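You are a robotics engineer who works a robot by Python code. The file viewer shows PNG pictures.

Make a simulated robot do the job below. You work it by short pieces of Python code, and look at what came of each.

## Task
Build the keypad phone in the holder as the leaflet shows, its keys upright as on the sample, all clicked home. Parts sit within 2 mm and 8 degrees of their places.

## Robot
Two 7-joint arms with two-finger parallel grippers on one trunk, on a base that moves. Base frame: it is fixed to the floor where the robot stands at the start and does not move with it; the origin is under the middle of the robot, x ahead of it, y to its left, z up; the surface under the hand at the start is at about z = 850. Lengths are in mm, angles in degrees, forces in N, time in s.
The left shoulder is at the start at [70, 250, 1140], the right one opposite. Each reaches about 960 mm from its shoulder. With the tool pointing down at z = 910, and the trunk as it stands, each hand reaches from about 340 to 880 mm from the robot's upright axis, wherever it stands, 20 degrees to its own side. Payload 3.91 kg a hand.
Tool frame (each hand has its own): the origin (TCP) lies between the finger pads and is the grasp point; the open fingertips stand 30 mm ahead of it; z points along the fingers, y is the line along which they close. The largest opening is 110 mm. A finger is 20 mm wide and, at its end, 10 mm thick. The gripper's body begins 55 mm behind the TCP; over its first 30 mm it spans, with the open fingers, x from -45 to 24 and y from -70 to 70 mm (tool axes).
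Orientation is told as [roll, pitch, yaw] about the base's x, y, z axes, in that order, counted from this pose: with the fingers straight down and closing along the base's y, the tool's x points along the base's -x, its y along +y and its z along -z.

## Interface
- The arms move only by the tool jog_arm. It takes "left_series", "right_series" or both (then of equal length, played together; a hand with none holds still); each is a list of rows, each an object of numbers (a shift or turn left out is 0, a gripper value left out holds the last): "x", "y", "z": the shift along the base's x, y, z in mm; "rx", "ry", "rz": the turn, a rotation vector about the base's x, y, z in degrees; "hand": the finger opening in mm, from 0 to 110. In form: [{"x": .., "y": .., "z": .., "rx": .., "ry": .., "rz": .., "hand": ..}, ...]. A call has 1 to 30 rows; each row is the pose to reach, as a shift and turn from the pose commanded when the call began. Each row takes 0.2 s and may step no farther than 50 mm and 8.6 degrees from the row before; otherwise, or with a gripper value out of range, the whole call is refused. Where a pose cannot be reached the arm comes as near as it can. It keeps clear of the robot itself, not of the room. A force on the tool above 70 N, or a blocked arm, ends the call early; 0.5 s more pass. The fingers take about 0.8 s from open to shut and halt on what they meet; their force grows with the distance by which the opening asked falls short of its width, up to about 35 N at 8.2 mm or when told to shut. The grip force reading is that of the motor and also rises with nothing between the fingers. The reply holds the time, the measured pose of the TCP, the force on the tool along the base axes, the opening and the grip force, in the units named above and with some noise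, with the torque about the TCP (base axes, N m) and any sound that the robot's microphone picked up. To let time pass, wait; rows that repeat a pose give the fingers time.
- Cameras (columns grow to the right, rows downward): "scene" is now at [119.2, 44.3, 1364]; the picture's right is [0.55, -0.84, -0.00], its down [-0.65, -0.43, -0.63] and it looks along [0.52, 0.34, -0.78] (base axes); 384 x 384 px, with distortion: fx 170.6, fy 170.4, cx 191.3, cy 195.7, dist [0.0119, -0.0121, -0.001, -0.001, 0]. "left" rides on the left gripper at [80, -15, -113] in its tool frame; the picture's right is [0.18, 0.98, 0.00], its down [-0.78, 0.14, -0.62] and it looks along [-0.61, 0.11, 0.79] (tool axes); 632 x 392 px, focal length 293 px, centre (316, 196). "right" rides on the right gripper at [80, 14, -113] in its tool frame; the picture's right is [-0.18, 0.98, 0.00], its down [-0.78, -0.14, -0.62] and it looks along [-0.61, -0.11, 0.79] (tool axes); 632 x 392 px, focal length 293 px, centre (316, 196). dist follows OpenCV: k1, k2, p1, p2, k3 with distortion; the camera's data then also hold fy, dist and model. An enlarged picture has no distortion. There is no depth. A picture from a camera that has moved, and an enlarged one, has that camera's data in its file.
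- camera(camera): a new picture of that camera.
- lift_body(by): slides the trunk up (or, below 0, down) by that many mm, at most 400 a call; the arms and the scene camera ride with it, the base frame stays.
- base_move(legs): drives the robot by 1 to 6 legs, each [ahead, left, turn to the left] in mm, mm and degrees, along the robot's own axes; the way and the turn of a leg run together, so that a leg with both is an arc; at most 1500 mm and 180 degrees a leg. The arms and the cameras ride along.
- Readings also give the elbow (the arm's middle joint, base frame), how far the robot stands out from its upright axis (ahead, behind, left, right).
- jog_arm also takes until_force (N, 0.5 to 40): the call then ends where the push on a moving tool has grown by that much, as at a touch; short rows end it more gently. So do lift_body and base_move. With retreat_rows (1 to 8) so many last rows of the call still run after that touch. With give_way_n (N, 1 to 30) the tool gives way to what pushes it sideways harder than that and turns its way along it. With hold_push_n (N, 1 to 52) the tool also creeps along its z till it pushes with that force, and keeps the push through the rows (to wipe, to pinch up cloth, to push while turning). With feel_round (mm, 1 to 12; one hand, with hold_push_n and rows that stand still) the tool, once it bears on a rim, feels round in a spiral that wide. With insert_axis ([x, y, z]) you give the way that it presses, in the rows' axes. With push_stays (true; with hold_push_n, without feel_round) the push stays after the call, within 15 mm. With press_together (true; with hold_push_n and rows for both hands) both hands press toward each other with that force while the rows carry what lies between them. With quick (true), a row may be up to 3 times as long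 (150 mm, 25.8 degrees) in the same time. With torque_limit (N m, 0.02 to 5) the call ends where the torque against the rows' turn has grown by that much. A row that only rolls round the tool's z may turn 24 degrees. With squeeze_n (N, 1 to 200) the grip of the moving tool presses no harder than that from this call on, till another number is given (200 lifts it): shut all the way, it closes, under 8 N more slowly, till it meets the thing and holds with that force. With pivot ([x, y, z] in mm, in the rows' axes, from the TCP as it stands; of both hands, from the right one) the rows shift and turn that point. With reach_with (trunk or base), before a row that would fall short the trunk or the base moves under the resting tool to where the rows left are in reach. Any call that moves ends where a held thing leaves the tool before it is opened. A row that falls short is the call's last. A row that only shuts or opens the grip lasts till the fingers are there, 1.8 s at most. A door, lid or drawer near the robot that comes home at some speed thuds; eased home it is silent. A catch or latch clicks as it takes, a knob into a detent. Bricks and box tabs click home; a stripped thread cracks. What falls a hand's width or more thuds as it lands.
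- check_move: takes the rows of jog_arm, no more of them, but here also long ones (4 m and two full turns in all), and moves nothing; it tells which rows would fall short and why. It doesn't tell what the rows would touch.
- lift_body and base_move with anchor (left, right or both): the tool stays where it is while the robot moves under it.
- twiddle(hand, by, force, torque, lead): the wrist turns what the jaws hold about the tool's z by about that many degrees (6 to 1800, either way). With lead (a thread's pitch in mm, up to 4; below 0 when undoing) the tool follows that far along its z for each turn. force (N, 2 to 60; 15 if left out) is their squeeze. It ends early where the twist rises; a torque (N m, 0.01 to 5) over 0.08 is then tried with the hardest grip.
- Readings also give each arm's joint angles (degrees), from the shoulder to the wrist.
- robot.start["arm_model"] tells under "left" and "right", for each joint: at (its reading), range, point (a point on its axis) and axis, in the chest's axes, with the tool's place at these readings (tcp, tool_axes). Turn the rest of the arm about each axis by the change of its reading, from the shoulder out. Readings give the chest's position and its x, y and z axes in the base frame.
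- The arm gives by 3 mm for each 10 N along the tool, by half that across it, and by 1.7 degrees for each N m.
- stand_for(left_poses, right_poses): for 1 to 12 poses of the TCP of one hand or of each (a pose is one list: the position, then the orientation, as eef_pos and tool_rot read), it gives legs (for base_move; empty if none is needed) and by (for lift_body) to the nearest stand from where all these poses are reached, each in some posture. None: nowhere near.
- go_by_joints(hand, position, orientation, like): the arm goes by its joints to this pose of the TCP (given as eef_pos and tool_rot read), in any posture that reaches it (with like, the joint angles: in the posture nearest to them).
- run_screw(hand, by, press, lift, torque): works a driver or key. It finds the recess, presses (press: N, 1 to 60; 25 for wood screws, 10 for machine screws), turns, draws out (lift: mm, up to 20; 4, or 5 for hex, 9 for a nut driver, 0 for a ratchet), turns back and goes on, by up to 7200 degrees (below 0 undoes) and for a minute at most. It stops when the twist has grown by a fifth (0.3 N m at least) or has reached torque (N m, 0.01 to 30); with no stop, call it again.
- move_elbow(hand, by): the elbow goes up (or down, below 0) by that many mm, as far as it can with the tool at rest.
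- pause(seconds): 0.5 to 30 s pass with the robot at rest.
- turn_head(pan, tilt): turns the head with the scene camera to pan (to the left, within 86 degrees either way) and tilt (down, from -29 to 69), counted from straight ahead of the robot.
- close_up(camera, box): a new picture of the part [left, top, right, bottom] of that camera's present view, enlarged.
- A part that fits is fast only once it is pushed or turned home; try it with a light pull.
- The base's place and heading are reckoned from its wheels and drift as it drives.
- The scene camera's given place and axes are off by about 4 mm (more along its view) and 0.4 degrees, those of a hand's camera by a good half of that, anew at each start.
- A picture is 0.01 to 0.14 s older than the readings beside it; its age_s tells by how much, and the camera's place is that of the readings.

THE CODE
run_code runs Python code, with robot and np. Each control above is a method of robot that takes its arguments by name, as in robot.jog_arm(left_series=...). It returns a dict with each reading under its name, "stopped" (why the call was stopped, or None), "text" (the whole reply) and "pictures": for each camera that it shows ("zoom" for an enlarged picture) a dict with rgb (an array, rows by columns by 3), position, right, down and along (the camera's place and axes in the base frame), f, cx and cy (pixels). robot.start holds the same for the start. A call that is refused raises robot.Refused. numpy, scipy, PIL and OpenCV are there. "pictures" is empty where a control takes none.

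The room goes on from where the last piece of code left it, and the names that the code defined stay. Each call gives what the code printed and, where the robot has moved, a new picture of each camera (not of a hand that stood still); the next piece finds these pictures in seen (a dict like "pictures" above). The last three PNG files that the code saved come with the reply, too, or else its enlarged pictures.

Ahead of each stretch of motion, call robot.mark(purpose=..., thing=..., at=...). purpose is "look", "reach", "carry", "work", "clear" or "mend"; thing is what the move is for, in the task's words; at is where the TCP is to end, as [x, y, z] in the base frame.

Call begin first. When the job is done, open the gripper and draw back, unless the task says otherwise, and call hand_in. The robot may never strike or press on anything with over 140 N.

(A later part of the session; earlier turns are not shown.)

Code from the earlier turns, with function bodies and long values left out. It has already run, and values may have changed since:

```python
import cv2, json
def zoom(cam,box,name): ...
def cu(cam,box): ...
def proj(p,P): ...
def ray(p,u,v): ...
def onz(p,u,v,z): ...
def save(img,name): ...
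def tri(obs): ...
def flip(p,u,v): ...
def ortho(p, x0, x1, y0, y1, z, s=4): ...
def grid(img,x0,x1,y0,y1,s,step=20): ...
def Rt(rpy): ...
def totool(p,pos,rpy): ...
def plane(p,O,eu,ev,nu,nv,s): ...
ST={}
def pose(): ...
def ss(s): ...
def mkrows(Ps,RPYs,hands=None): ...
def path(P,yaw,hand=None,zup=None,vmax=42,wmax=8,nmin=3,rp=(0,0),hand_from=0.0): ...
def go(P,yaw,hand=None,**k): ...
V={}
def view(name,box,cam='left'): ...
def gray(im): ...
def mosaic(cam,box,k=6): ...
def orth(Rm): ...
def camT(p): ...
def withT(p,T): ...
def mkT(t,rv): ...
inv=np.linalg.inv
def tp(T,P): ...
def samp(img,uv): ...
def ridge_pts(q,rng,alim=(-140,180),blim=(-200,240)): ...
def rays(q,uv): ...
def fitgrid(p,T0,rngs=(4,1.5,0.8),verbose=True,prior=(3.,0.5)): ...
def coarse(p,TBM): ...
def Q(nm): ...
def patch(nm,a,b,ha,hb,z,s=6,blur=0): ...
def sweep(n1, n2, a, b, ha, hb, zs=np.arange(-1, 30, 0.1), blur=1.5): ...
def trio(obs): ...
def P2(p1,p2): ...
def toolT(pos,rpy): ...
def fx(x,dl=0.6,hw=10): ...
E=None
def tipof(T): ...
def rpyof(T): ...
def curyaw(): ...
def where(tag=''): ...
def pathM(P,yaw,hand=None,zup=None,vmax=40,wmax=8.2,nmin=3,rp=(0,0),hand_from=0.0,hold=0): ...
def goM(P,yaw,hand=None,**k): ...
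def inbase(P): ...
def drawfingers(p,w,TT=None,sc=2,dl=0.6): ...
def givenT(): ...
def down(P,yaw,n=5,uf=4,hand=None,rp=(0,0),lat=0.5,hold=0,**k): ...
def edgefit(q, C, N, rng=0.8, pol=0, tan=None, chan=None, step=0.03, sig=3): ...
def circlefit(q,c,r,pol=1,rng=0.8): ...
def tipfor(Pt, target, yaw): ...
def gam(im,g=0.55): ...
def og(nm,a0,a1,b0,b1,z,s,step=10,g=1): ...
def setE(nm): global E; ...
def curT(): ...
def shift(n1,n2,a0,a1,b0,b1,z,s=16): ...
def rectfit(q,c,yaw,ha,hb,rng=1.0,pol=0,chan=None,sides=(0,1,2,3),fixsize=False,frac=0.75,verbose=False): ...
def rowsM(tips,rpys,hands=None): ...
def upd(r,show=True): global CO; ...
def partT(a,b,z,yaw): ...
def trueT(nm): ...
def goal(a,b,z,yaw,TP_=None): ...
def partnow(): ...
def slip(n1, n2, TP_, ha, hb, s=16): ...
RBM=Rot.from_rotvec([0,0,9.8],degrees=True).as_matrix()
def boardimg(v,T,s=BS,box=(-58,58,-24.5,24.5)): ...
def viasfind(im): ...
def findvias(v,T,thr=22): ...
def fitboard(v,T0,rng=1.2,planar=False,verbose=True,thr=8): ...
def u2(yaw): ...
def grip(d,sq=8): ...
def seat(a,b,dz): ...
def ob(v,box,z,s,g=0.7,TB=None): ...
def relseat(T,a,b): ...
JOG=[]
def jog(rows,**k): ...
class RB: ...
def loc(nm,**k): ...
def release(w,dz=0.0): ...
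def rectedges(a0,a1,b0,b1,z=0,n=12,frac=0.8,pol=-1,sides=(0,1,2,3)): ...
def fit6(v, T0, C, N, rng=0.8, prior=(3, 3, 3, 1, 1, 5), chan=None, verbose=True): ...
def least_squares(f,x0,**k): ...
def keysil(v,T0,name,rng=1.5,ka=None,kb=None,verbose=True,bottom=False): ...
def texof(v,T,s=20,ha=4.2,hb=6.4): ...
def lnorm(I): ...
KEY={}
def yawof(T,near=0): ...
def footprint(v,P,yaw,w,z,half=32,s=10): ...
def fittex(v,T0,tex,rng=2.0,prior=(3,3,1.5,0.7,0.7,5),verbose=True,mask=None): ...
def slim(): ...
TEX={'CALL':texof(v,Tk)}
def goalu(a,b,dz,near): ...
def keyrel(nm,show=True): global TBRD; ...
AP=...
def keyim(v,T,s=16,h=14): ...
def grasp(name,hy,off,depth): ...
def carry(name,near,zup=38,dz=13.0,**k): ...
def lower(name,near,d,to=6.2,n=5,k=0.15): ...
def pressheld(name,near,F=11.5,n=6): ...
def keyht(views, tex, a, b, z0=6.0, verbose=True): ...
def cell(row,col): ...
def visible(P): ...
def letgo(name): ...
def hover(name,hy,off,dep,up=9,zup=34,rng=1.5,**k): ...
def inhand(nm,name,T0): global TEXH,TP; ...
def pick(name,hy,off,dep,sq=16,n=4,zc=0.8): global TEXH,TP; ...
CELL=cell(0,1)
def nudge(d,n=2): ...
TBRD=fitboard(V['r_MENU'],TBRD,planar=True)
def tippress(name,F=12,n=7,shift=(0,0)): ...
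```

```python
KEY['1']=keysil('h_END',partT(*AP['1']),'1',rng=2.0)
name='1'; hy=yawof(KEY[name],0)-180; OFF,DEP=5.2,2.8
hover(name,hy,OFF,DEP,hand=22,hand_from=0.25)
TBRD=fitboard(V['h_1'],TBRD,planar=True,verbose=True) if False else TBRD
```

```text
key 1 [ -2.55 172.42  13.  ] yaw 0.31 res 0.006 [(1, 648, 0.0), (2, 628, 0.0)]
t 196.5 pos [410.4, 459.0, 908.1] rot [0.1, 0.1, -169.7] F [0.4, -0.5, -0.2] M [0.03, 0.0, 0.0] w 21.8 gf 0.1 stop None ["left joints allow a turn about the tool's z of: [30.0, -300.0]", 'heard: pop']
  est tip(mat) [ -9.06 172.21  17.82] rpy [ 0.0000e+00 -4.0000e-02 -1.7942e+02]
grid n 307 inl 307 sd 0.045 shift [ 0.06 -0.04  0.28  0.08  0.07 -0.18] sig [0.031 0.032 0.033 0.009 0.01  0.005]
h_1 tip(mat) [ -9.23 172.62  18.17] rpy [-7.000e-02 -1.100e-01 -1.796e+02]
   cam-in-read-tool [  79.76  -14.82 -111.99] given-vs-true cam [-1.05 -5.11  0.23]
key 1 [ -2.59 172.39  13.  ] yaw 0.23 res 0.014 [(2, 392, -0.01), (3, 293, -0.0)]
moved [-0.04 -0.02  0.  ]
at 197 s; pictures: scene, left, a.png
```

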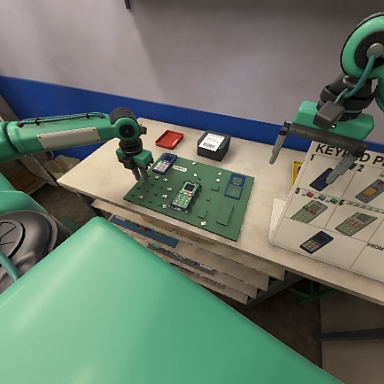

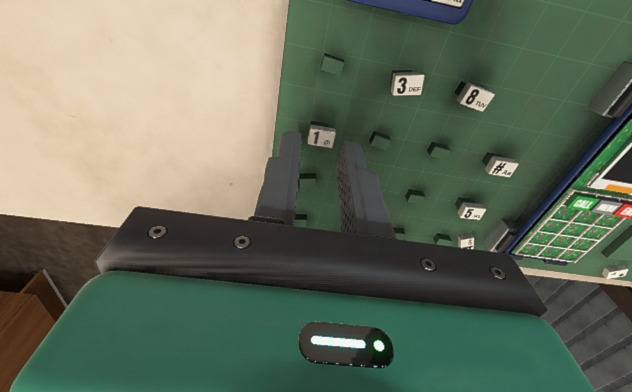

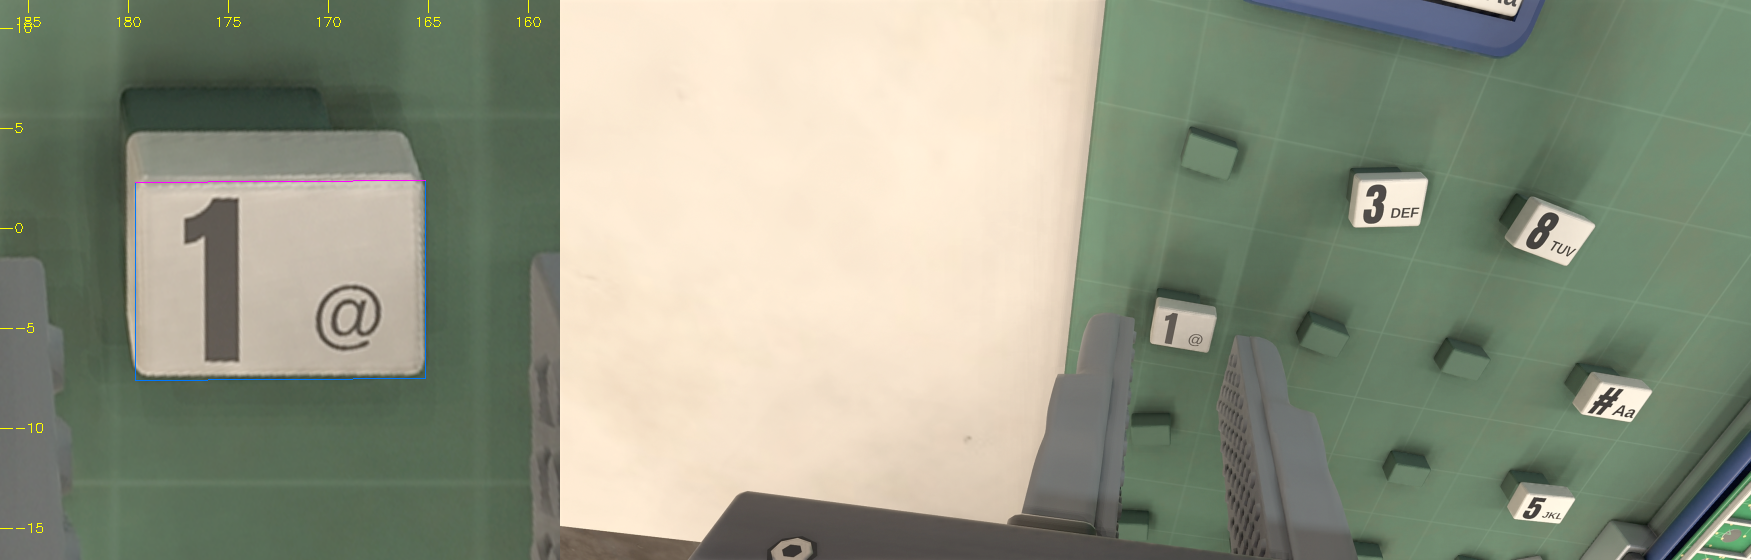

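```python
v=loc('h_1b',box=(330,0,632,290))
TB1=fitboard(V['h_1b'],TBRD,planar=False)
q=Q('h_1b'); uv=proj(q,tp(TBRD,np.array([[-4.5,0,6.]])))[0]; print(uv,q['rgb'].shape)
x0,y0=int(uv[0]),int(uv[1])
save(cv2.resize(gam(q['rgb'][max(0,y0-300):y0+300,max(0,x0-450):x0+300],0.8),None,fx=2,fy=2,interpolation=cv2.INTER_CUBIC),'a')
save(ob('h_1b',(-25,15,-30,30),6,18),'b')
```

```text
grid n 326 inl 326 sd 0.044 shift [ 0.06 -0.01 -0.05 -0.01  0.02 -0.01] sig [0.025 0.019 0.022 0.005 0.007 0.004]
h_1b tip(mat) [ -9.22 172.61  18.15] rpy [-7.0000e-02 -1.3000e-01 -1.7961e+02]
   cam-in-read-tool [  79.76  -14.82 -111.99] given-vs-true cam [-1.11 -5.11  0.28]
board n 32 px 0.08 pose [-5.24 -9.72 19.89] [ 0.    0.04 -0.16]
[1660.14824264 1248.11190324] (1740, 1812, 3)
at 197 s; pictures: a.png, b.png
```

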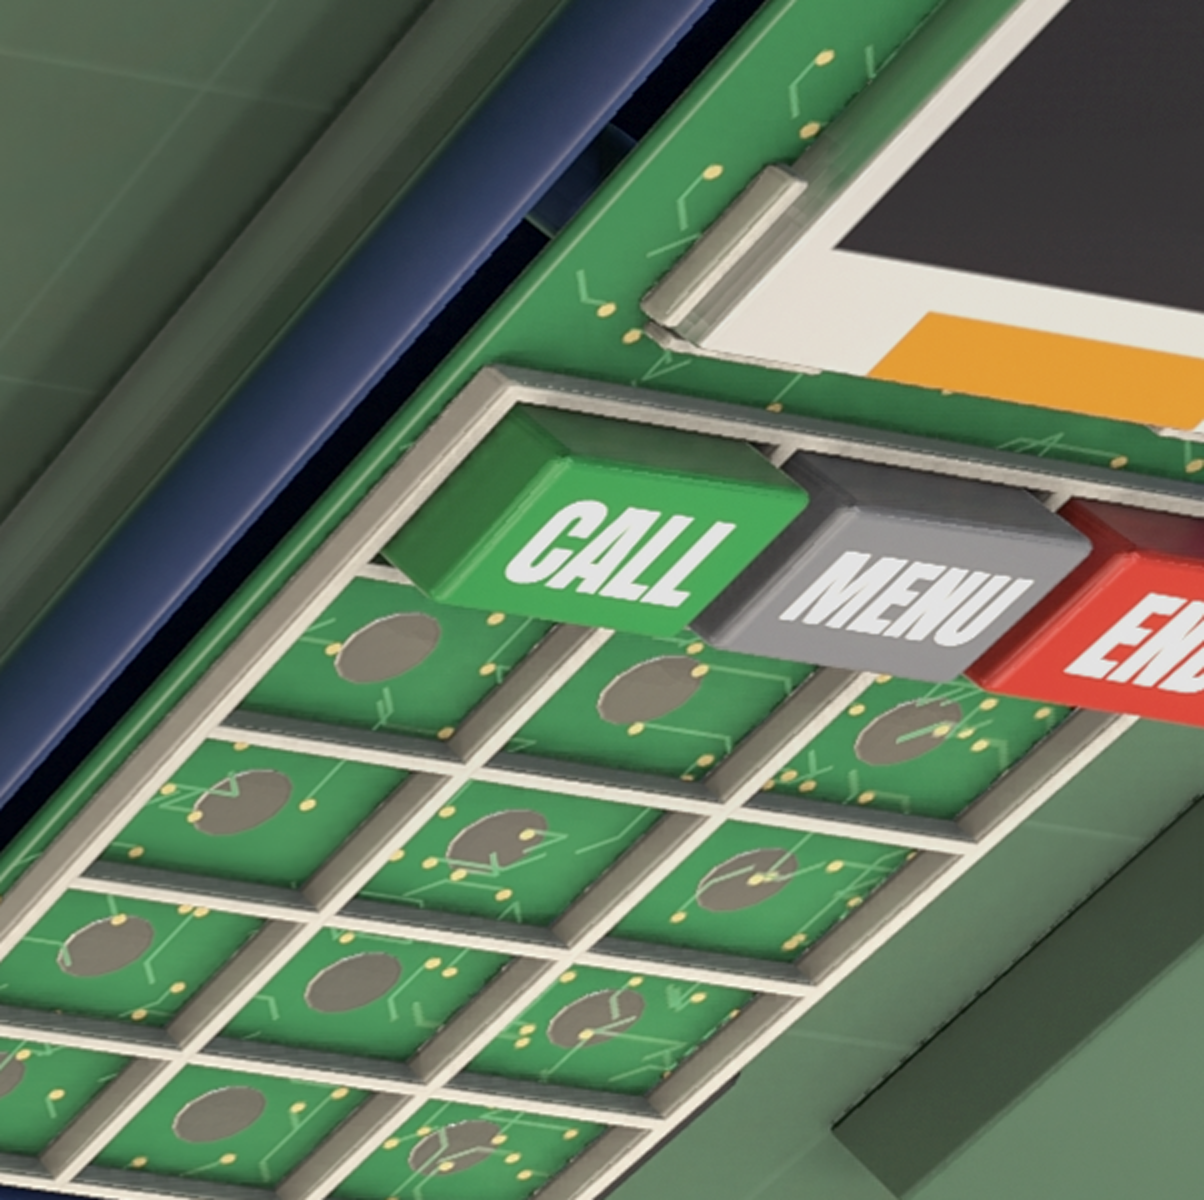

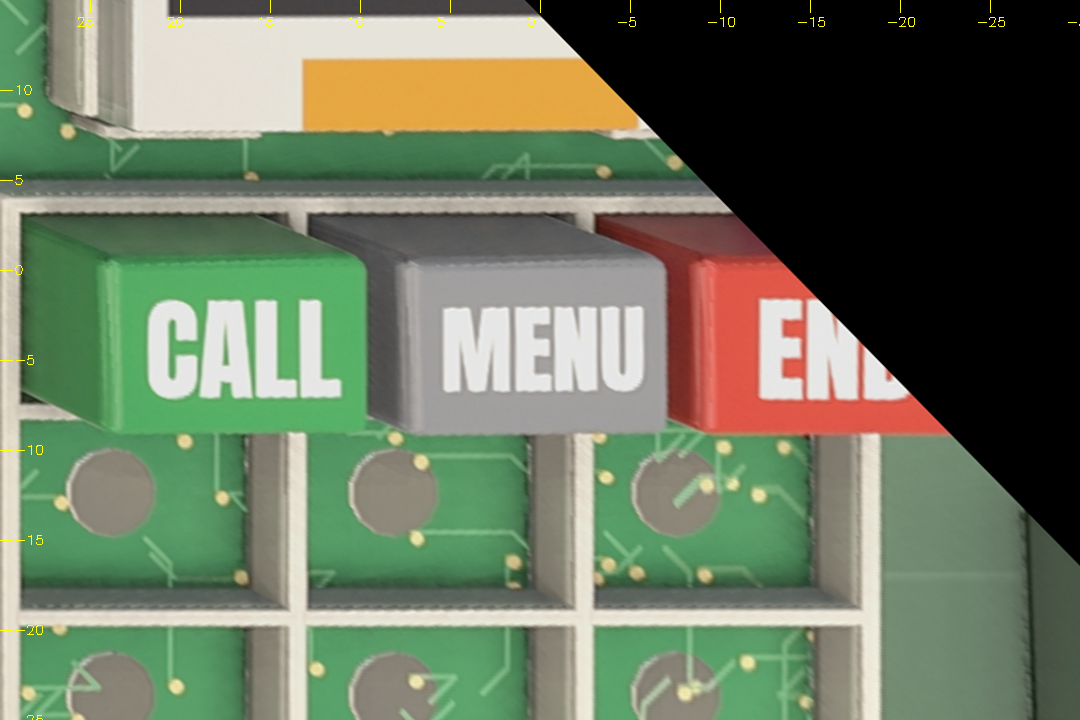

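```python
for n,c in (('CALL',0),('MENU',1)):
    print(n); keyht(['h_1b'],TEX[n],*cell(0,c))
print('before:'); keyht(['p_MENU'],TEX['CALL'],*cell(0,0)); keyht(['p_MENU'],TEX['END'],*cell(0,2))
print(ST['text'][-600:])
q=Q('h_1b')
save(gam(q['rgb'][300:1500,900:1812],0.6),'a')
p=robot.close_up(camera='scene',box=[150,160,214,224])['pictures']['zoom']; save(cv2.resize(gam(p['rgb'],0.7),None,fx=2,fy=2,interpolation=cv2.INTER_CUBIC),'b')
```

```text
CALL
seated: da 0.26 db 0.71 top 6.27 rot [-0.11  0.42  0.57] cc 0.975
MENU
seated: da 0.04 db 0.24 top 6.06 rot [-0.08  0.32  0.39] cc 0.970
before:
seated: da 0.01 db 0.05 top 5.88 rot [0.03 0.14 0.13] cc 0.996
seated: da -0.08 db -0.07 top 5.81 rot [-0.21  0.18 -0.16] cc 0.909
]
right_tool_rot: [-0.1, 0.1, 0.0]
right_ft_force: [0.2, -0.8, 0.5]
right_moment: [-0.01, 0.01, 0.0]
right_grip_width: 110.0
right_finger_force: 0.2
right_joint angles: [94.2, 15.2, -67.4, 99.7, -81.5, 112.6, -93.0]
right_elbow: [459.2, -335.1, 1156.4]
left joints allow a turn about the tool's z of: [30.0, -300.0]
trunk travel left (down, up): [-553.0, 387.0]
robot x, y, heading: [2.9, -0.7, 0.0]
stands out: [546.0, 290.0, 724.0, 407.0]
chest position: [3.9, 2.3, 1118.6]
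chest axes: [[1.0, 0.0001, -0.0032], [-0.0001, 1.0, -0.0017], [0.0032, 0.0017, 1.0]]
head pan, tilt: [32.9, 49.9]
heard: pop
at 197 s; pictures: a.png, b.png
```

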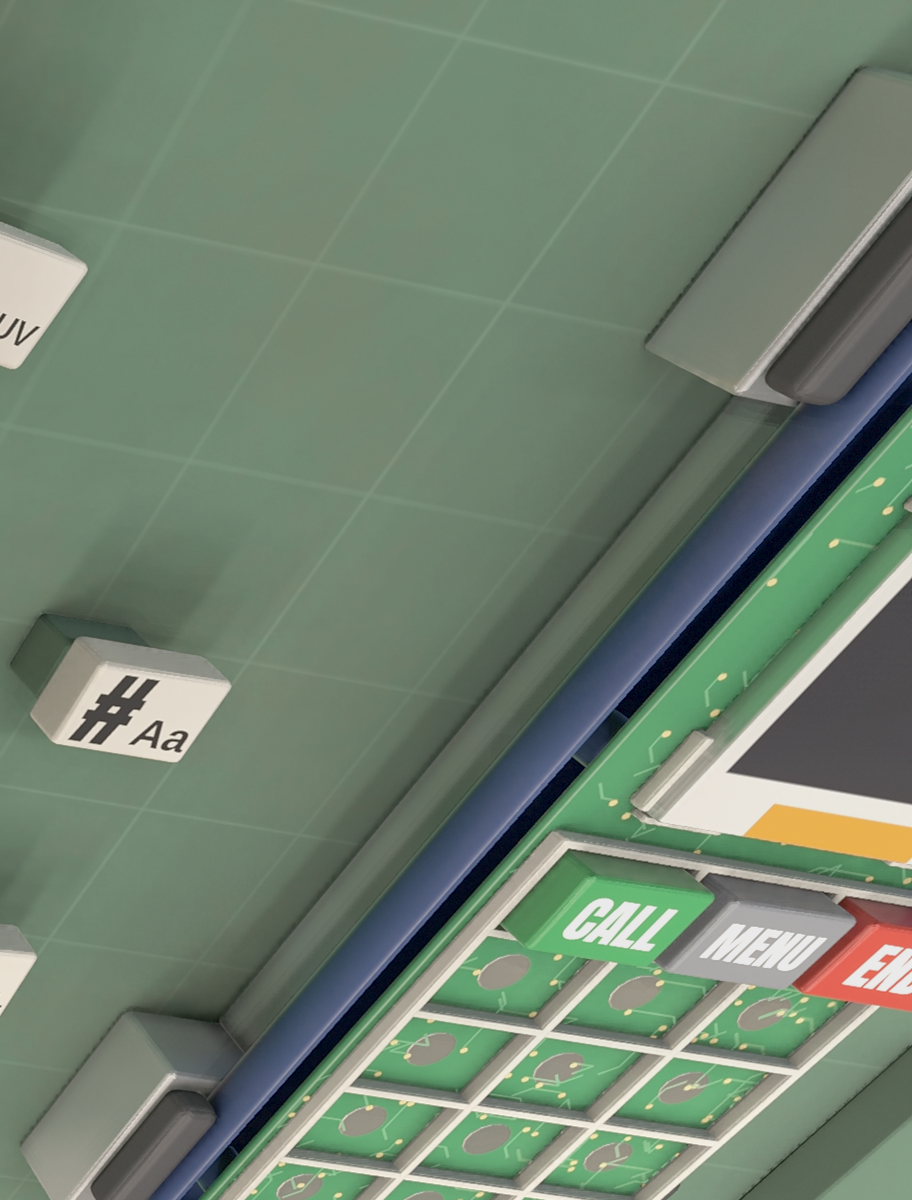

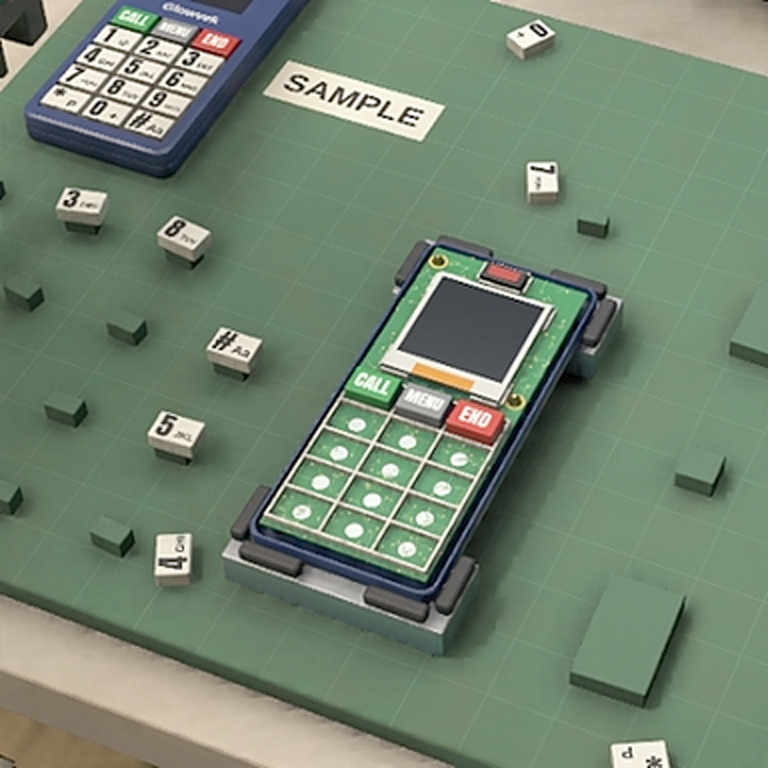

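```python
def keyfix(nm,tex,a,b,z=5.97,mask=None,TB=None):
    Pp,I0=tex; q=Q(nm); g=cv2.GaussianBlur(q['rgb'].astype(np.float32).mean(2),(0,0),1.2)
    TB=fitboard(V[nm],TBRD,planar=True,verbose=False) if TB is None else TB
    if mask is not None: Pp=Pp[:,mask]; I0=I0[:,mask]
    J0=lnorm(I0)
    f=lambda x:(lnorm(samp(g,proj(q,tp(TB@partT(a+x[0],b+x[1],z,x[2]),Pp))))-J0).ravel().astype(float)
    x=np.array(min(((np.mean(np.minimum(f([da,db,0])**2,1)),da,db,0.) for da in np.arange(-1,1.1,.25) for db in np.arange(-1.5,1.6,.25)))[1:]); h=np.array([.02,.02,.2])
    for it in range(12):
        r=f(x); Jm=np.stack([(f(x+h*e)-f(x-h*e))/(2*h@e) for e in np.eye(3)],1); w=1/(1+(r/0.4)**2)
        x+=-np.linalg.solve((Jm.T*w)@Jm,(Jm.T*w)@r)
    print(nm,'da %.2f db %.2f yaw %.2f cc %.3f'%(*x,1-0.5*np.mean(f(x)**2))); return x
Bv=TEX['END'][0][0,:,1]
for nm in ['h_END','p_END','p_MENU','h_1b']:
    print('CALL',end=' '); keyfix(nm,TEX['CALL'],*cell(0,0))
print('MENU',end=' '); keyfix('h_1b',TEX['MENU'],*cell(0,1))
for nm in ['p_MENU']:
    print('END',end=' '); keyfix(nm,TEX['END'],*cell(0,2),mask=Bv<3)
print('END',end=' '); keyfix('h_1b',TEX['END'],*cell(0,2),mask=Bv>0)
```

```text
CALL Traceback (most recent call last):
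  File "code112", line 14, in <module>
    print('CALL',end=' '); keyfix(nm,TEX['CALL'],*cell(0,0))
                           ~~~~~~^^^^^^^^^^^^^^^^^^^^^^^^^^^
  File "code112", line 2, in keyfix
    Pp,I0=tex; q=Q(nm); g=cv2.GaussianBlur(q['rgb'].astype(np.float32).mean(2),(0,0),1.2)
                                           ~^^^^^^^
KeyError: 'rgb'
at 197 s; pictures: none, as the robot has not moved
```

```python
for nm in ['p_MENU','h_1b']:
    print('CALL',end=' '); keyfix(nm,TEX['CALL'],*cell(0,0),mask=(Bv>-4) if nm=='p_MENU' else None)
print('MENU',end=' '); keyfix('h_1b',TEX['MENU'],*cell(0,1))
print('END',end=' '); keyfix('p_MENU',TEX['END'],*cell(0,2),mask=Bv<3)
print('END',end=' '); keyfix('h_1b',TEX['END'],*cell(0,2),mask=Bv>0)
print(JOG[-1] if len(JOG) else None)
```

```text
CALL p_MENU da 0.06 db 0.05 yaw 0.15 cc 0.998
CALL h_1b da 0.08 db 0.32 yaw 0.60 cc 0.974
MENU h_1b da -0.01 db 0.10 yaw 0.45 cc 0.970
END p_MENU da 0.01 db -0.03 yaw -0.18 cc 0.994
END h_1b da 0.02 db -0.01 yaw 0.50 cc 0.506
{'last': {'x': 0.527, 'y': -0.009, 'z': -4.04, 'rx': 0.193, 'ry': -0.083, 'rz': 0.017}, 'n': 6, 'k': {'until_force': 3.5}, 'stopped': None, 't': 131.0, 'read': ([496.5, 291.8, 911.6], [-0.3, -0.1, -80.8]), 'j': [96.0, 61.2, -99.9, 118.9, 90.3, -84.5, -23.4]}
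at 197 s; pictures: none, as the robot has not moved
```

```python
print('END',end=' '); keyfix('h_1b',TEX['END'],*cell(0,2),mask=Bv>2.6)
ps=[robot.close_up(camera='scene',box=[150,160,214,224])['pictures']['zoom'] for i in range(8)]
sc=dict(ps[0]); sc['rgb']=np.mean([p['rgb'] for p in ps],0).astype(np.float32)
print(np.std([p['position'] for p in ps],0))
qs=withT(sc,inv(TB1)@E@camT(sc))
g=sc['rgb'].mean(2)
res={}
for n,c in (('CALL',0),('MENU',1),('END',2)):
    Pp,I0=TEX[n]; J0=lnorm(cv2.GaussianBlur(I0.astype(np.float32),(0,0),4.0)); a,b=cell(0,c)
    gg=cv2.resize(g,None,fx=4,fy=4,interpolation=cv2.INTER_CUBIC)
    def f(x):
        uv=proj(qs,tp(partT(a+x[0],b+x[1],5.97,0),Pp[8:-8,8:-8])); return (lnorm(samp(gg,(uv+0.5)*4-0.5))-lnorm(np.exp(J0[8:-8,8:-8]*0.3)*100)).ravel()
    best=min((np.mean(f([da,db])**2),da,db) for da in np.arange(-12,12.1,.5) for db in np.arange(-12,12.1,.5))
    s=least_squares(lambda x:f(x).astype(float),best[1:],diff_step=None,x_scale=1,jac=lambda x:np.stack([(f(x+0.03*e)-f(x-0.03*e))/0.06 for e in np.eye(2)],1))
    print(n,s.x.round(2),'cc %.3f'%(1-0.5*np.mean(s.fun**2)))
```

```text
END h_1b da -0.01 db 0.02 yaw -0.11 cc 0.977
[1.42108547e-14 0.00000000e+00 0.00000000e+00]
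code78:8: RuntimeWarning: invalid value encountered in log
  I=np.nan_to_num(I).astype(np.float32); I=np.log(I+8); I=I-cv2.GaussianBlur(I,(0,0),12); return I/I.std()
CALL [-2.87 -2.42] cc 0.936
MENU [-3.   -2.63] cc 0.869
END [-3.14 -2.95] cc 0.923
at 197 s; pictures: 2210_zoom.png, 2211_zoom.png, 2212_zoom.png
```

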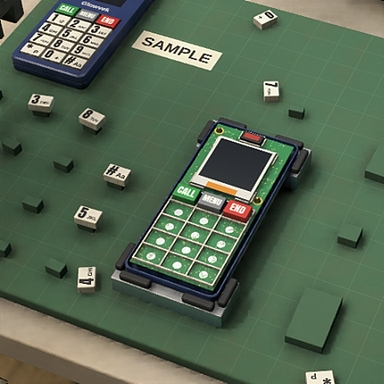

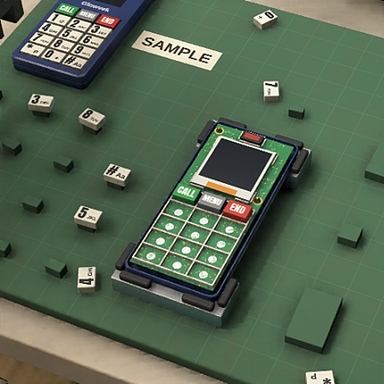

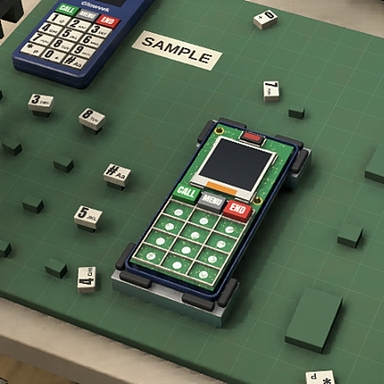

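```python
TBRD=fitboard(V['h_1b'],TBRD,planar=True)
G=tp(TBRD,[-4.45,20.5,3.9])
robot.mark(purpose='mend',thing='CALL key',at=inbase(G))
goM(G+[0,0,8],-90.15,hand=18,zup=35,nmin=8,hold=1,wmax=8.5)
loc('m_CALL'); TBRD=fitboard(V['m_CALL'],TBRD,planar=True)
for n,c in (('CALL',0),('MENU',1),('END',2)):
    print(n,end=' '); keyfix('m_CALL',TEX[n],*cell(0,c))
print('tip in board',tp(inv(TBRD),tipof(curT())).round(2))
save(gam(V['m_CALL']['rgb'][500:1300,1050:2150],0.7),'a')
```

```text
board n 33 px 0.10 pose [-5.2  -9.64 19.96] [-0.03  0.01 -0.13]
t 200.2 pos [439.4, 300.2, 922.8] rot [-0.2, 0.1, -80.1] F [-1.1, 0.6, 0.0] M [0.02, 0.02, 0.03] w 18.0 gf 0.1 stop None ["left joints allow a turn about the tool's z of: [150.0, -190.0]"]
  est tip(mat) [-8.08 11.25 32.37] rpy [ -0.43   0.27 -90.01]
grid n 475 inl 472 sd 0.042 shift [ 0.29 -0.51 -0.12 -0.33 -0.1   0.03] sig [0.015 0.021 0.015 0.006 0.004 0.003]
m_CALL tip(mat) [-7.48  9.9  32.75] rpy [-3.300e-01 -7.000e-02 -8.998e+01]
   cam-in-read-tool [  82.54  -16.78 -113.5 ] given-vs-true cam [ 0.49 -1.38  1.52]
board n 73 px 0.17 pose [-5.15 -9.6  19.96] [-0.03  0.01 -0.14]
CALL m_CALL da -0.02 db 0.24 yaw 0.58 cc 0.991
MENU m_CALL da -0.04 db 0.09 yaw 0.42 cc 0.976
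END m_CALL da -0.02 db -0.04 yaw 0.00 cc 0.910
tip in board [-2.39 19.5  12.8 ]
at 200 s; pictures: scene, left, a.png
```

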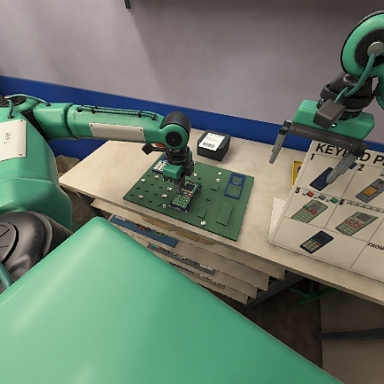

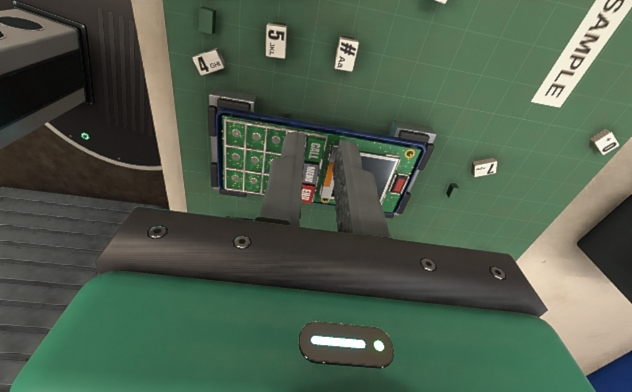

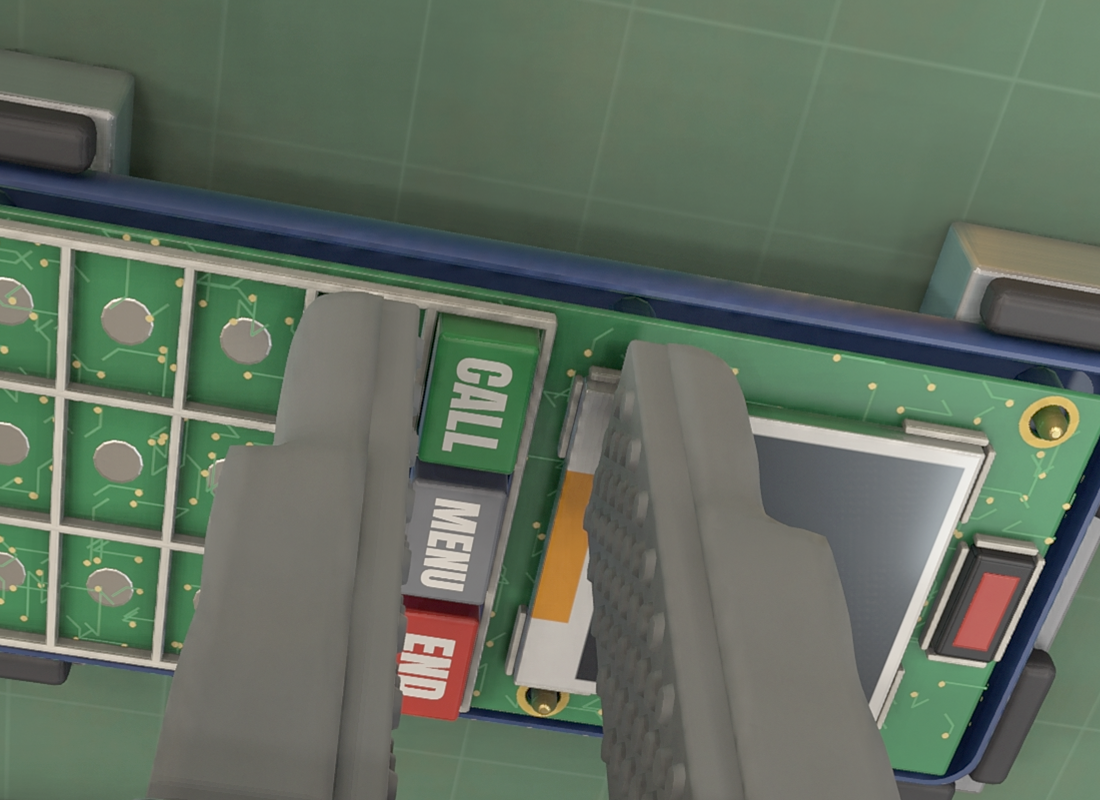

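```python
G=tp(TBRD,[-4.45,20.7,4.0])
down(G,-89.7,n=4,uf=3.0,lat=.3,hold=1)
loc('m_CALL2'); TBRD=fitboard(V['m_CALL2'],TBRD,planar=True)
x=keyfix('m_CALL2',TEX['CALL'],*cell(0,0))
print('tip in board',tp(inv(TBRD),tipof(curT())).round(2))
save(gam(V['m_CALL2']['rgb'][500:1300,1050:2150],0.7),'a')
```

```text
t 201.4 pos [435.5, 300.8, 913.3] rot [0.1, 0.2, -80.3] F [-0.1, 0.4, 0.3] M [-0.01, 0.0, 0.0] w 18.0 gf 0.1 stop None ["left joints allow a turn about the tool's z of: [150.0, -190.0]"]
  est tip(mat) [-11.09  11.19  23.26] rpy [-3.000e-02  3.000e-02 -9.018e+01]
grid n 430 inl 428 sd 0.041 shift [ 1.72 -0.35  0.67  0.01 -0.05  0.15] sig [0.015 0.021 0.015 0.006 0.004 0.003]
m_CALL2 tip(mat) [-9.02 10.91 23.92] rpy [ 2.000e-02  5.000e-02 -9.002e+01]
   cam-in-read-tool [  80.17  -13.66 -113.04] given-vs-true cam [ 1.94 -3.36  0.39]
board n 67 px 0.16 pose [-5.15 -9.61 19.96] [-0.03  0.01 -0.15]
m_CALL2 da -0.02 db 0.25 yaw 0.60 cc 0.992
tip in board [-3.93 20.5   3.98]
at 201 s; pictures: scene, left, a.png
```

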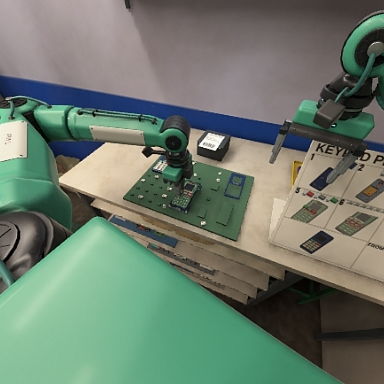

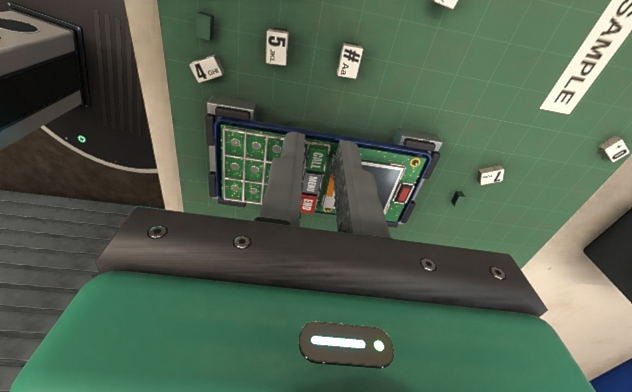

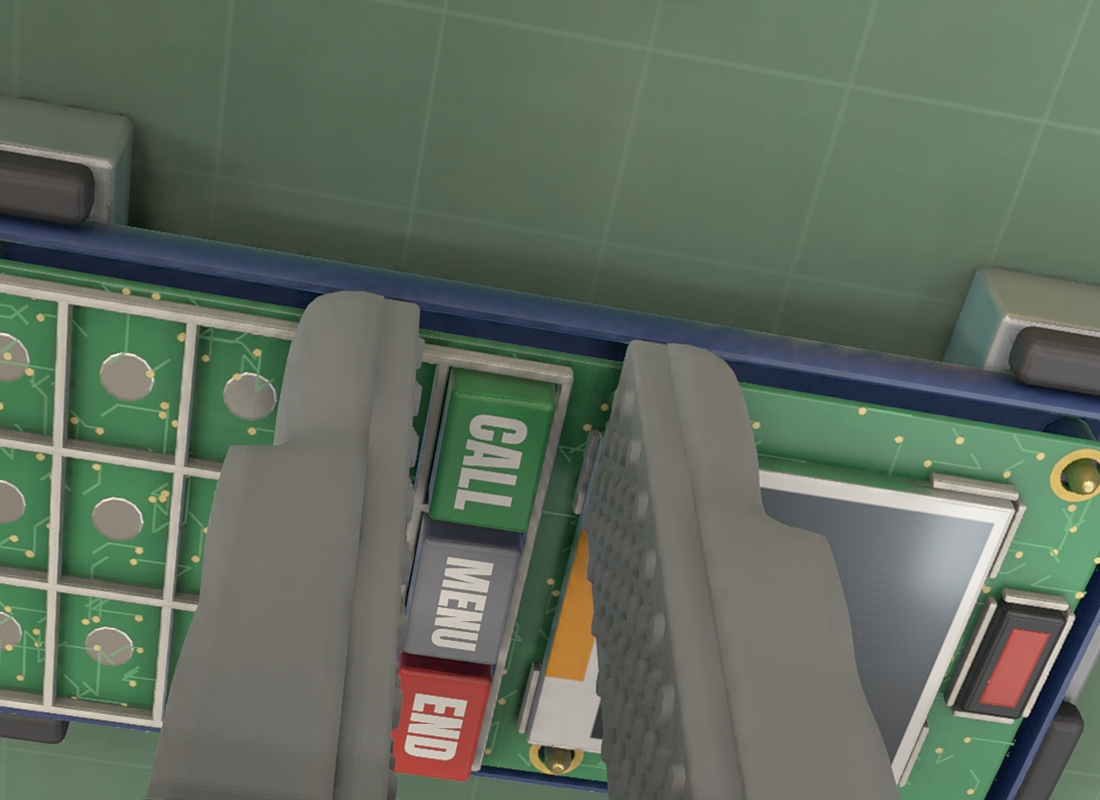

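```python
CELL=cell(0,0)
TEX['CALLm']=texof('m_CALL2',TBRD@partT(CELL[0]+x[0],CELL[1]+x[1],5.97,x[2]))
grip([-0.45,0,0],16)
loc('m_CALL3'); TBRD=fitboard(V['m_CALL3'],TBRD,planar=True)
x=keyht(['m_CALL3'],TEX['CALLm'],*CELL)
print('tip in board',tp(inv(TBRD),tipof(curT())).round(2))
r=upd(robot.jog_arm(left_series=[{}]*6,hold_push_n=11.5))
loc('m_CALL4'); TBRD=fitboard(V['m_CALL4'],TBRD,planar=True)
x=keyht(['m_CALL4'],TEX['CALLm'],*CELL)
print('tip in board',tp(inv(TBRD),tipof(curT())).round(2))
save(gam(V['m_CALL4']['rgb'][500:1300,1050:2150],0.7),'a')
```

```text
t 202.3 pos [435.7, 301.1, 913.7] rot [0.4, 0.2, -80.2] F [1.3, 0.5, 1.1] M [0.04, 0.02, 0.01] w 9.1 gf 17.2 stop None ["left joints allow a turn about the tool's z of: [150.0, -190.0]"]
grid n 433 inl 431 sd 0.042 shift [-1.06 -0.14 -0.52  0.09 -0.04 -0.06] sig [0.015 0.021 0.015 0.006 0.004 0.003]
m_CALL3 tip(mat) [-9.67 11.24 23.69] rpy [  0.36   0.13 -89.99]
   cam-in-read-tool [  80.6   -14.08 -113.12] given-vs-true cam [ 2.6  -2.79  1.  ]
board n 77 px 0.16 pose [-5.48 -9.71 19.96] [-0.03  0.01 -0.01]
seated: da 0.54 db -1.31 top 4.15 rot [-0.86 -0.59  0.25] cc 0.878
tip in board [-4.19 20.95  3.75]
t 203.7 pos [434.5, 301.1, 912.8] rot [0.7, 0.3, -80.2] F [-1.3, 0.3, 11.9] M [-0.07, 0.02, -0.01] w 9.0 gf 17.6 stop None ['left_mean force: [-0.6, 0.44, 9.57]', 'right_mean force: [-0.16, -0.19, -0.16]', "left joints allow a turn about the tool's z of: [150.0, -190.0]", 'heard: snap']
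grid n 419 inl 417 sd 0.041 shift [ 1.22  0.15 -0.39 -0.21  0.15 -0.02] sig [0.015 0.021 0.015 0.006 0.004 0.003]
m_CALL4 tip(mat) [-9.89 11.1  22.65] rpy [ 5.100e-01  3.000e-02 -9.001e+01]
   cam-in-read-tool [  80.75  -12.69 -112.54] given-vs-true cam [ 2.79 -2.77  0.84]
board n 75 px 0.12 pose [-5.47 -9.7  19.96] [-0.03  0.01 -0.03]
seated: da 0.26 db -1.25 top 3.76 rot [-0.9   0.3   0.21] cc 0.879
tip in board [-4.43 20.8   2.7 ]
at 204 s; pictures: scene, left, a.png
```

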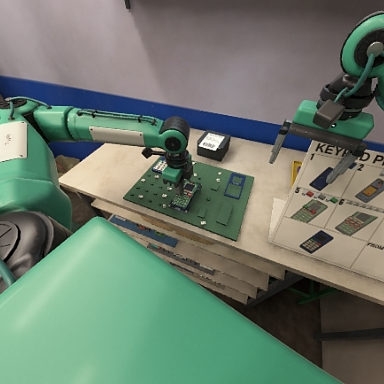

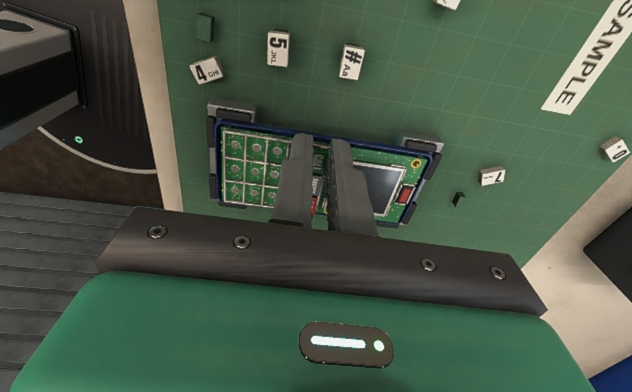

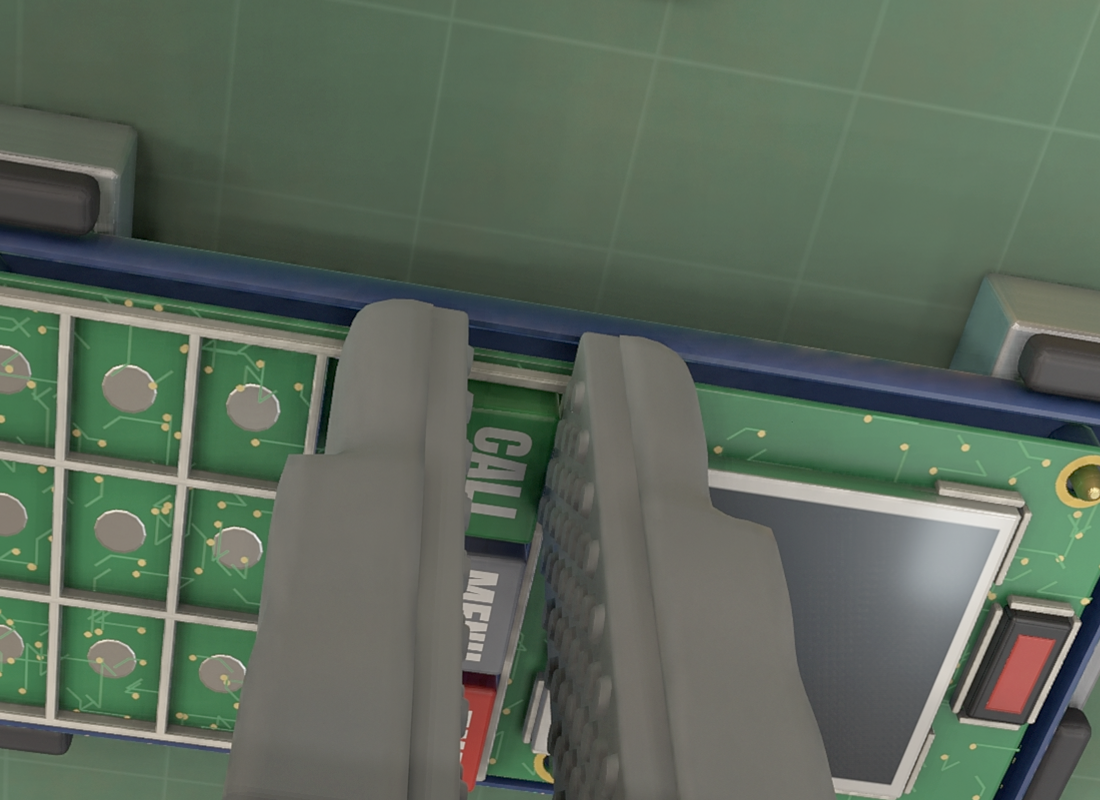

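```python
def release(w,dz=0.0):
    T0=curT(); p0=tipof(T0); r0=rpyof(T0)
    rows=rowsM([p0+[0,0,dz]]*3,[r0]*3,[None,None,w])
    return upd(robot.jog_arm(left_series=rows))
robot.mark(purpose='clear',thing='CALL key',at=inbase(tipof(curT())+[0,0,10]))
r=release(17.7,0.8)
loc('m_CALL5'); TBRD=fitboard(V['m_CALL5'],TBRD,planar=True); fitboard(V['m_CALL5'],TBRD,planar=False)
for n,c in (('CALL',0),('MENU',1)):
    print(n,end=' '); keyfix('m_CALL5',TEX[n],*cell(0,c))
print('tip in board',tp(inv(TBRD),tipof(curT())).round(2))
save(gam(V['m_CALL5']['rgb'][500:1300,1050:2150],0.7),'a')
```

```text
t 204.6 pos [434.7, 300.3, 914.8] rot [0.5, 0.2, -80.1] F [0.8, -0.6, -0.2] M [-0.01, -0.02, -0.03] w 18.1 gf 0.1 stop None ['left_mean force: [0.84, 0.27, 0.08]', 'right_mean force: [-0.12, 0.08, 0.0]', "left joints allow a turn about the tool's z of: [150.0, -190.0]"]
grid n 431 inl 429 sd 0.041 shift [-1.22  1.31 -0.31  0.04 -0.05 -0.05] sig [0.015 0.02  0.015 0.006 0.004 0.003]
m_CALL5 tip(mat) [-11.1   11.63  24.3 ] rpy [ 3.500e-01 -3.000e-02 -8.996e+01]
   cam-in-read-tool [  81.7   -13.55 -112.74] given-vs-true cam [ 3.12 -3.14  1.33]
board n 68 px 0.18 pose [-5.53 -9.54 19.96] [-0.03  0.01 -0.15]
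board n 68 px 0.06 pose [-5.54 -9.59 19.86] [ 0.01 -0.03 -0.12]
CALL m_CALL5 da 0.00 db 0.04 yaw 0.45 cc 0.991
MENU m_CALL5 da -0.05 db 0.10 yaw 0.39 cc 0.990
tip in board [-5.63 21.15  4.35]
at 205 s; pictures: scene, left, a.png
```

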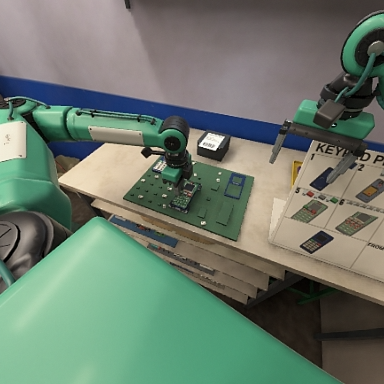

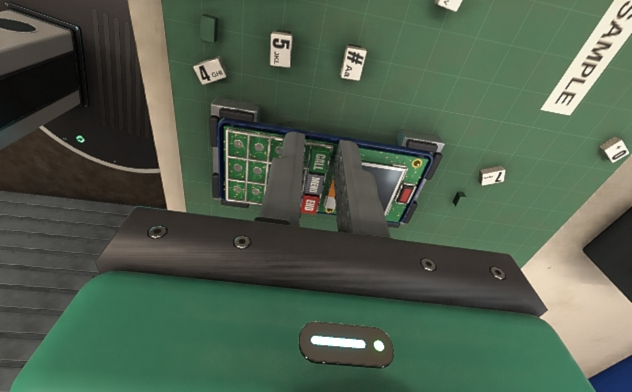

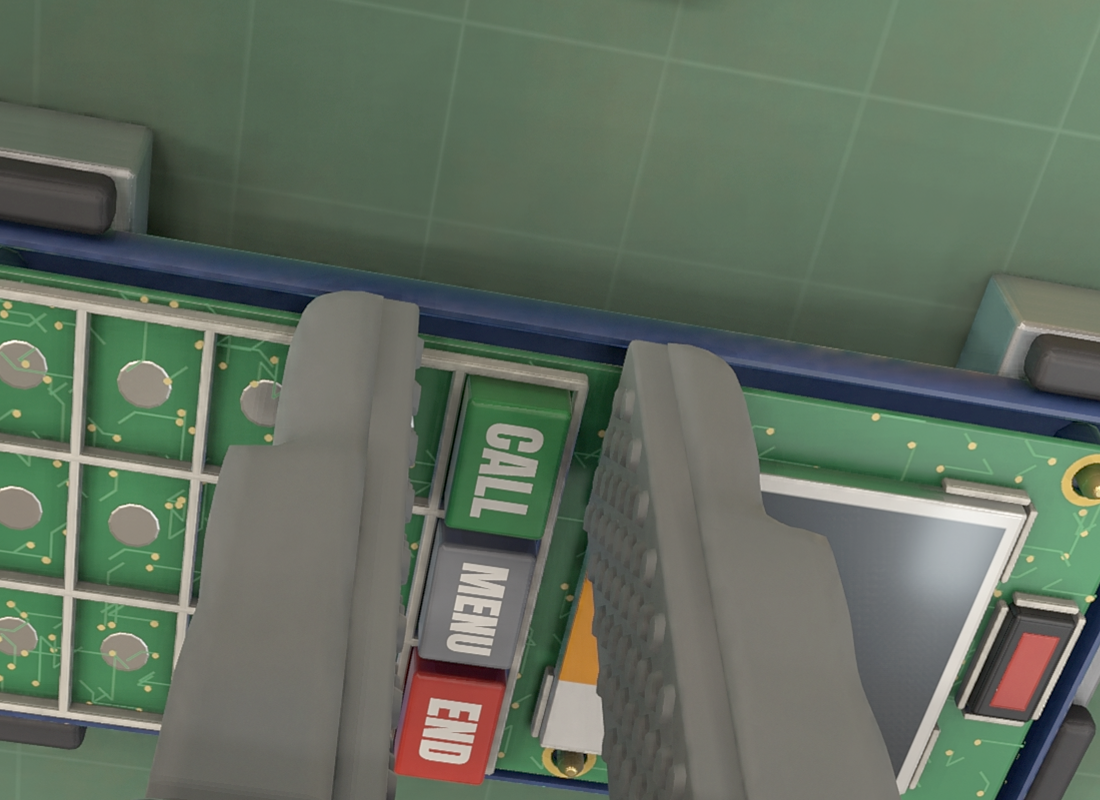

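```python
name='1'; hy=yawof(KEY[name],0)-180; OFF,DEP=5.2,2.8
hover(name,hy,OFF,DEP,zup=36,hand=22,hand_from=0.45)
if 'heard' not in ST['text']:
    hy=yawof(KEY[name],0)-180
    pick(name,hy,OFF,DEP)
```

```text
t 208.8 pos [412.3, 459.7, 908.5] rot [0.3, 0.2, -169.6] F [-0.2, -1.2, 0.1] M [-0.04, -0.01, 0.0] w 22.3 gf 0.2 stop None ["left joints allow a turn about the tool's z of: [30.0, -300.0]"]
  est tip(mat) [ -6.04 172.23  17.33] rpy [ 5.3000e-01  5.0000e-02 -1.7946e+02]
grid n 311 inl 311 sd 0.044 shift [-2.72 -0.64  1.44  0.39  0.06  0.1 ] sig [0.029 0.031 0.031 0.009 0.01  0.005]
h_1 tip(mat) [ -8.87 172.45  18.72] rpy [ 1.4000e-01 -0.0000e+00 -1.7936e+02]
   cam-in-read-tool [  79.38  -16.53 -113.11] given-vs-true cam [ 0.32 -3.22  1.2 ]
key 1 [ -2.59 172.42  13.  ] yaw 0.28 res 0.004 [(2, 349, 0.0), (3, 266, 0.0)]
moved [0.01 0.02 0.  ]
t 210.0 pos [412.8, 459.4, 899.6] rot [-0.3, 0.3, -170.0] F [-0.2, 0.1, -0.8] M [-0.04, 0.03, 0.04] w 22.3 gf 0.0 stop None ["left joints allow a turn about the tool's z of: [30.0, -300.0]"]
  est tip(mat) [ -8.41 172.41   9.82] rpy [-4.6000e-01  1.0000e-01 -1.7976e+02]
grid n 269 inl 269 sd 0.045 shift [ 1.23  1.05  0.53 -0.04 -0.04 -0.14] sig [0.032 0.033 0.035 0.01  0.011 0.005]
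g_1 tip(mat) [ -7.12 173.55  10.3 ] rpy [-4.200e-01  1.400e-01 -1.799e+02]
   cam-in-read-tool [  79.86  -17.08 -113.7 ] given-vs-true cam [-0.39 -3.69  1.26]
key 1 [ -2.6  172.39  13.  ] yaw 0.17 res 0.013 [(2, 349, 0.0), (3, 184, 0.01)]
err [-0.68 -1.17 -0.1 ]
t 211.1 pos [413.2, 459.9, 901.8] rot [-0.1, 0.0, -170.1] F [0.0, -0.4, 1.3] M [-0.01, 0.01, -0.01] w 13.8 gf 13.6 stop None ["left joints allow a turn about the tool's z of: [30.0, -300.0]"]
grid n 274 inl 274 sd 0.043 shift [-0.36 -2.03 -1.79  0.06 -0.07  0.06] sig [0.03  0.034 0.035 0.011 0.011 0.005]
c_1 tip(mat) [ -6.96 171.9   10.59] rpy [-2.8000e-01 -1.0000e-01 -1.7994e+02]
   cam-in-read-tool [  79.67  -15.22 -111.67] given-vs-true cam [-0.25 -3.52  1.03]
tex cc 0.968 pose [ -2.55 171.85  12.77] [0.62 0.39 0.17]
in hand x 4.40 y 0.04 depth 2.18
tex cc 0.968 pose [ -2.44 171.88  12.99] [0.77 0.28 0.12]
on the support: in hand x 4.52 y 0.02 depth 2.40
at 211 s; pictures: scene, left, a.png
```

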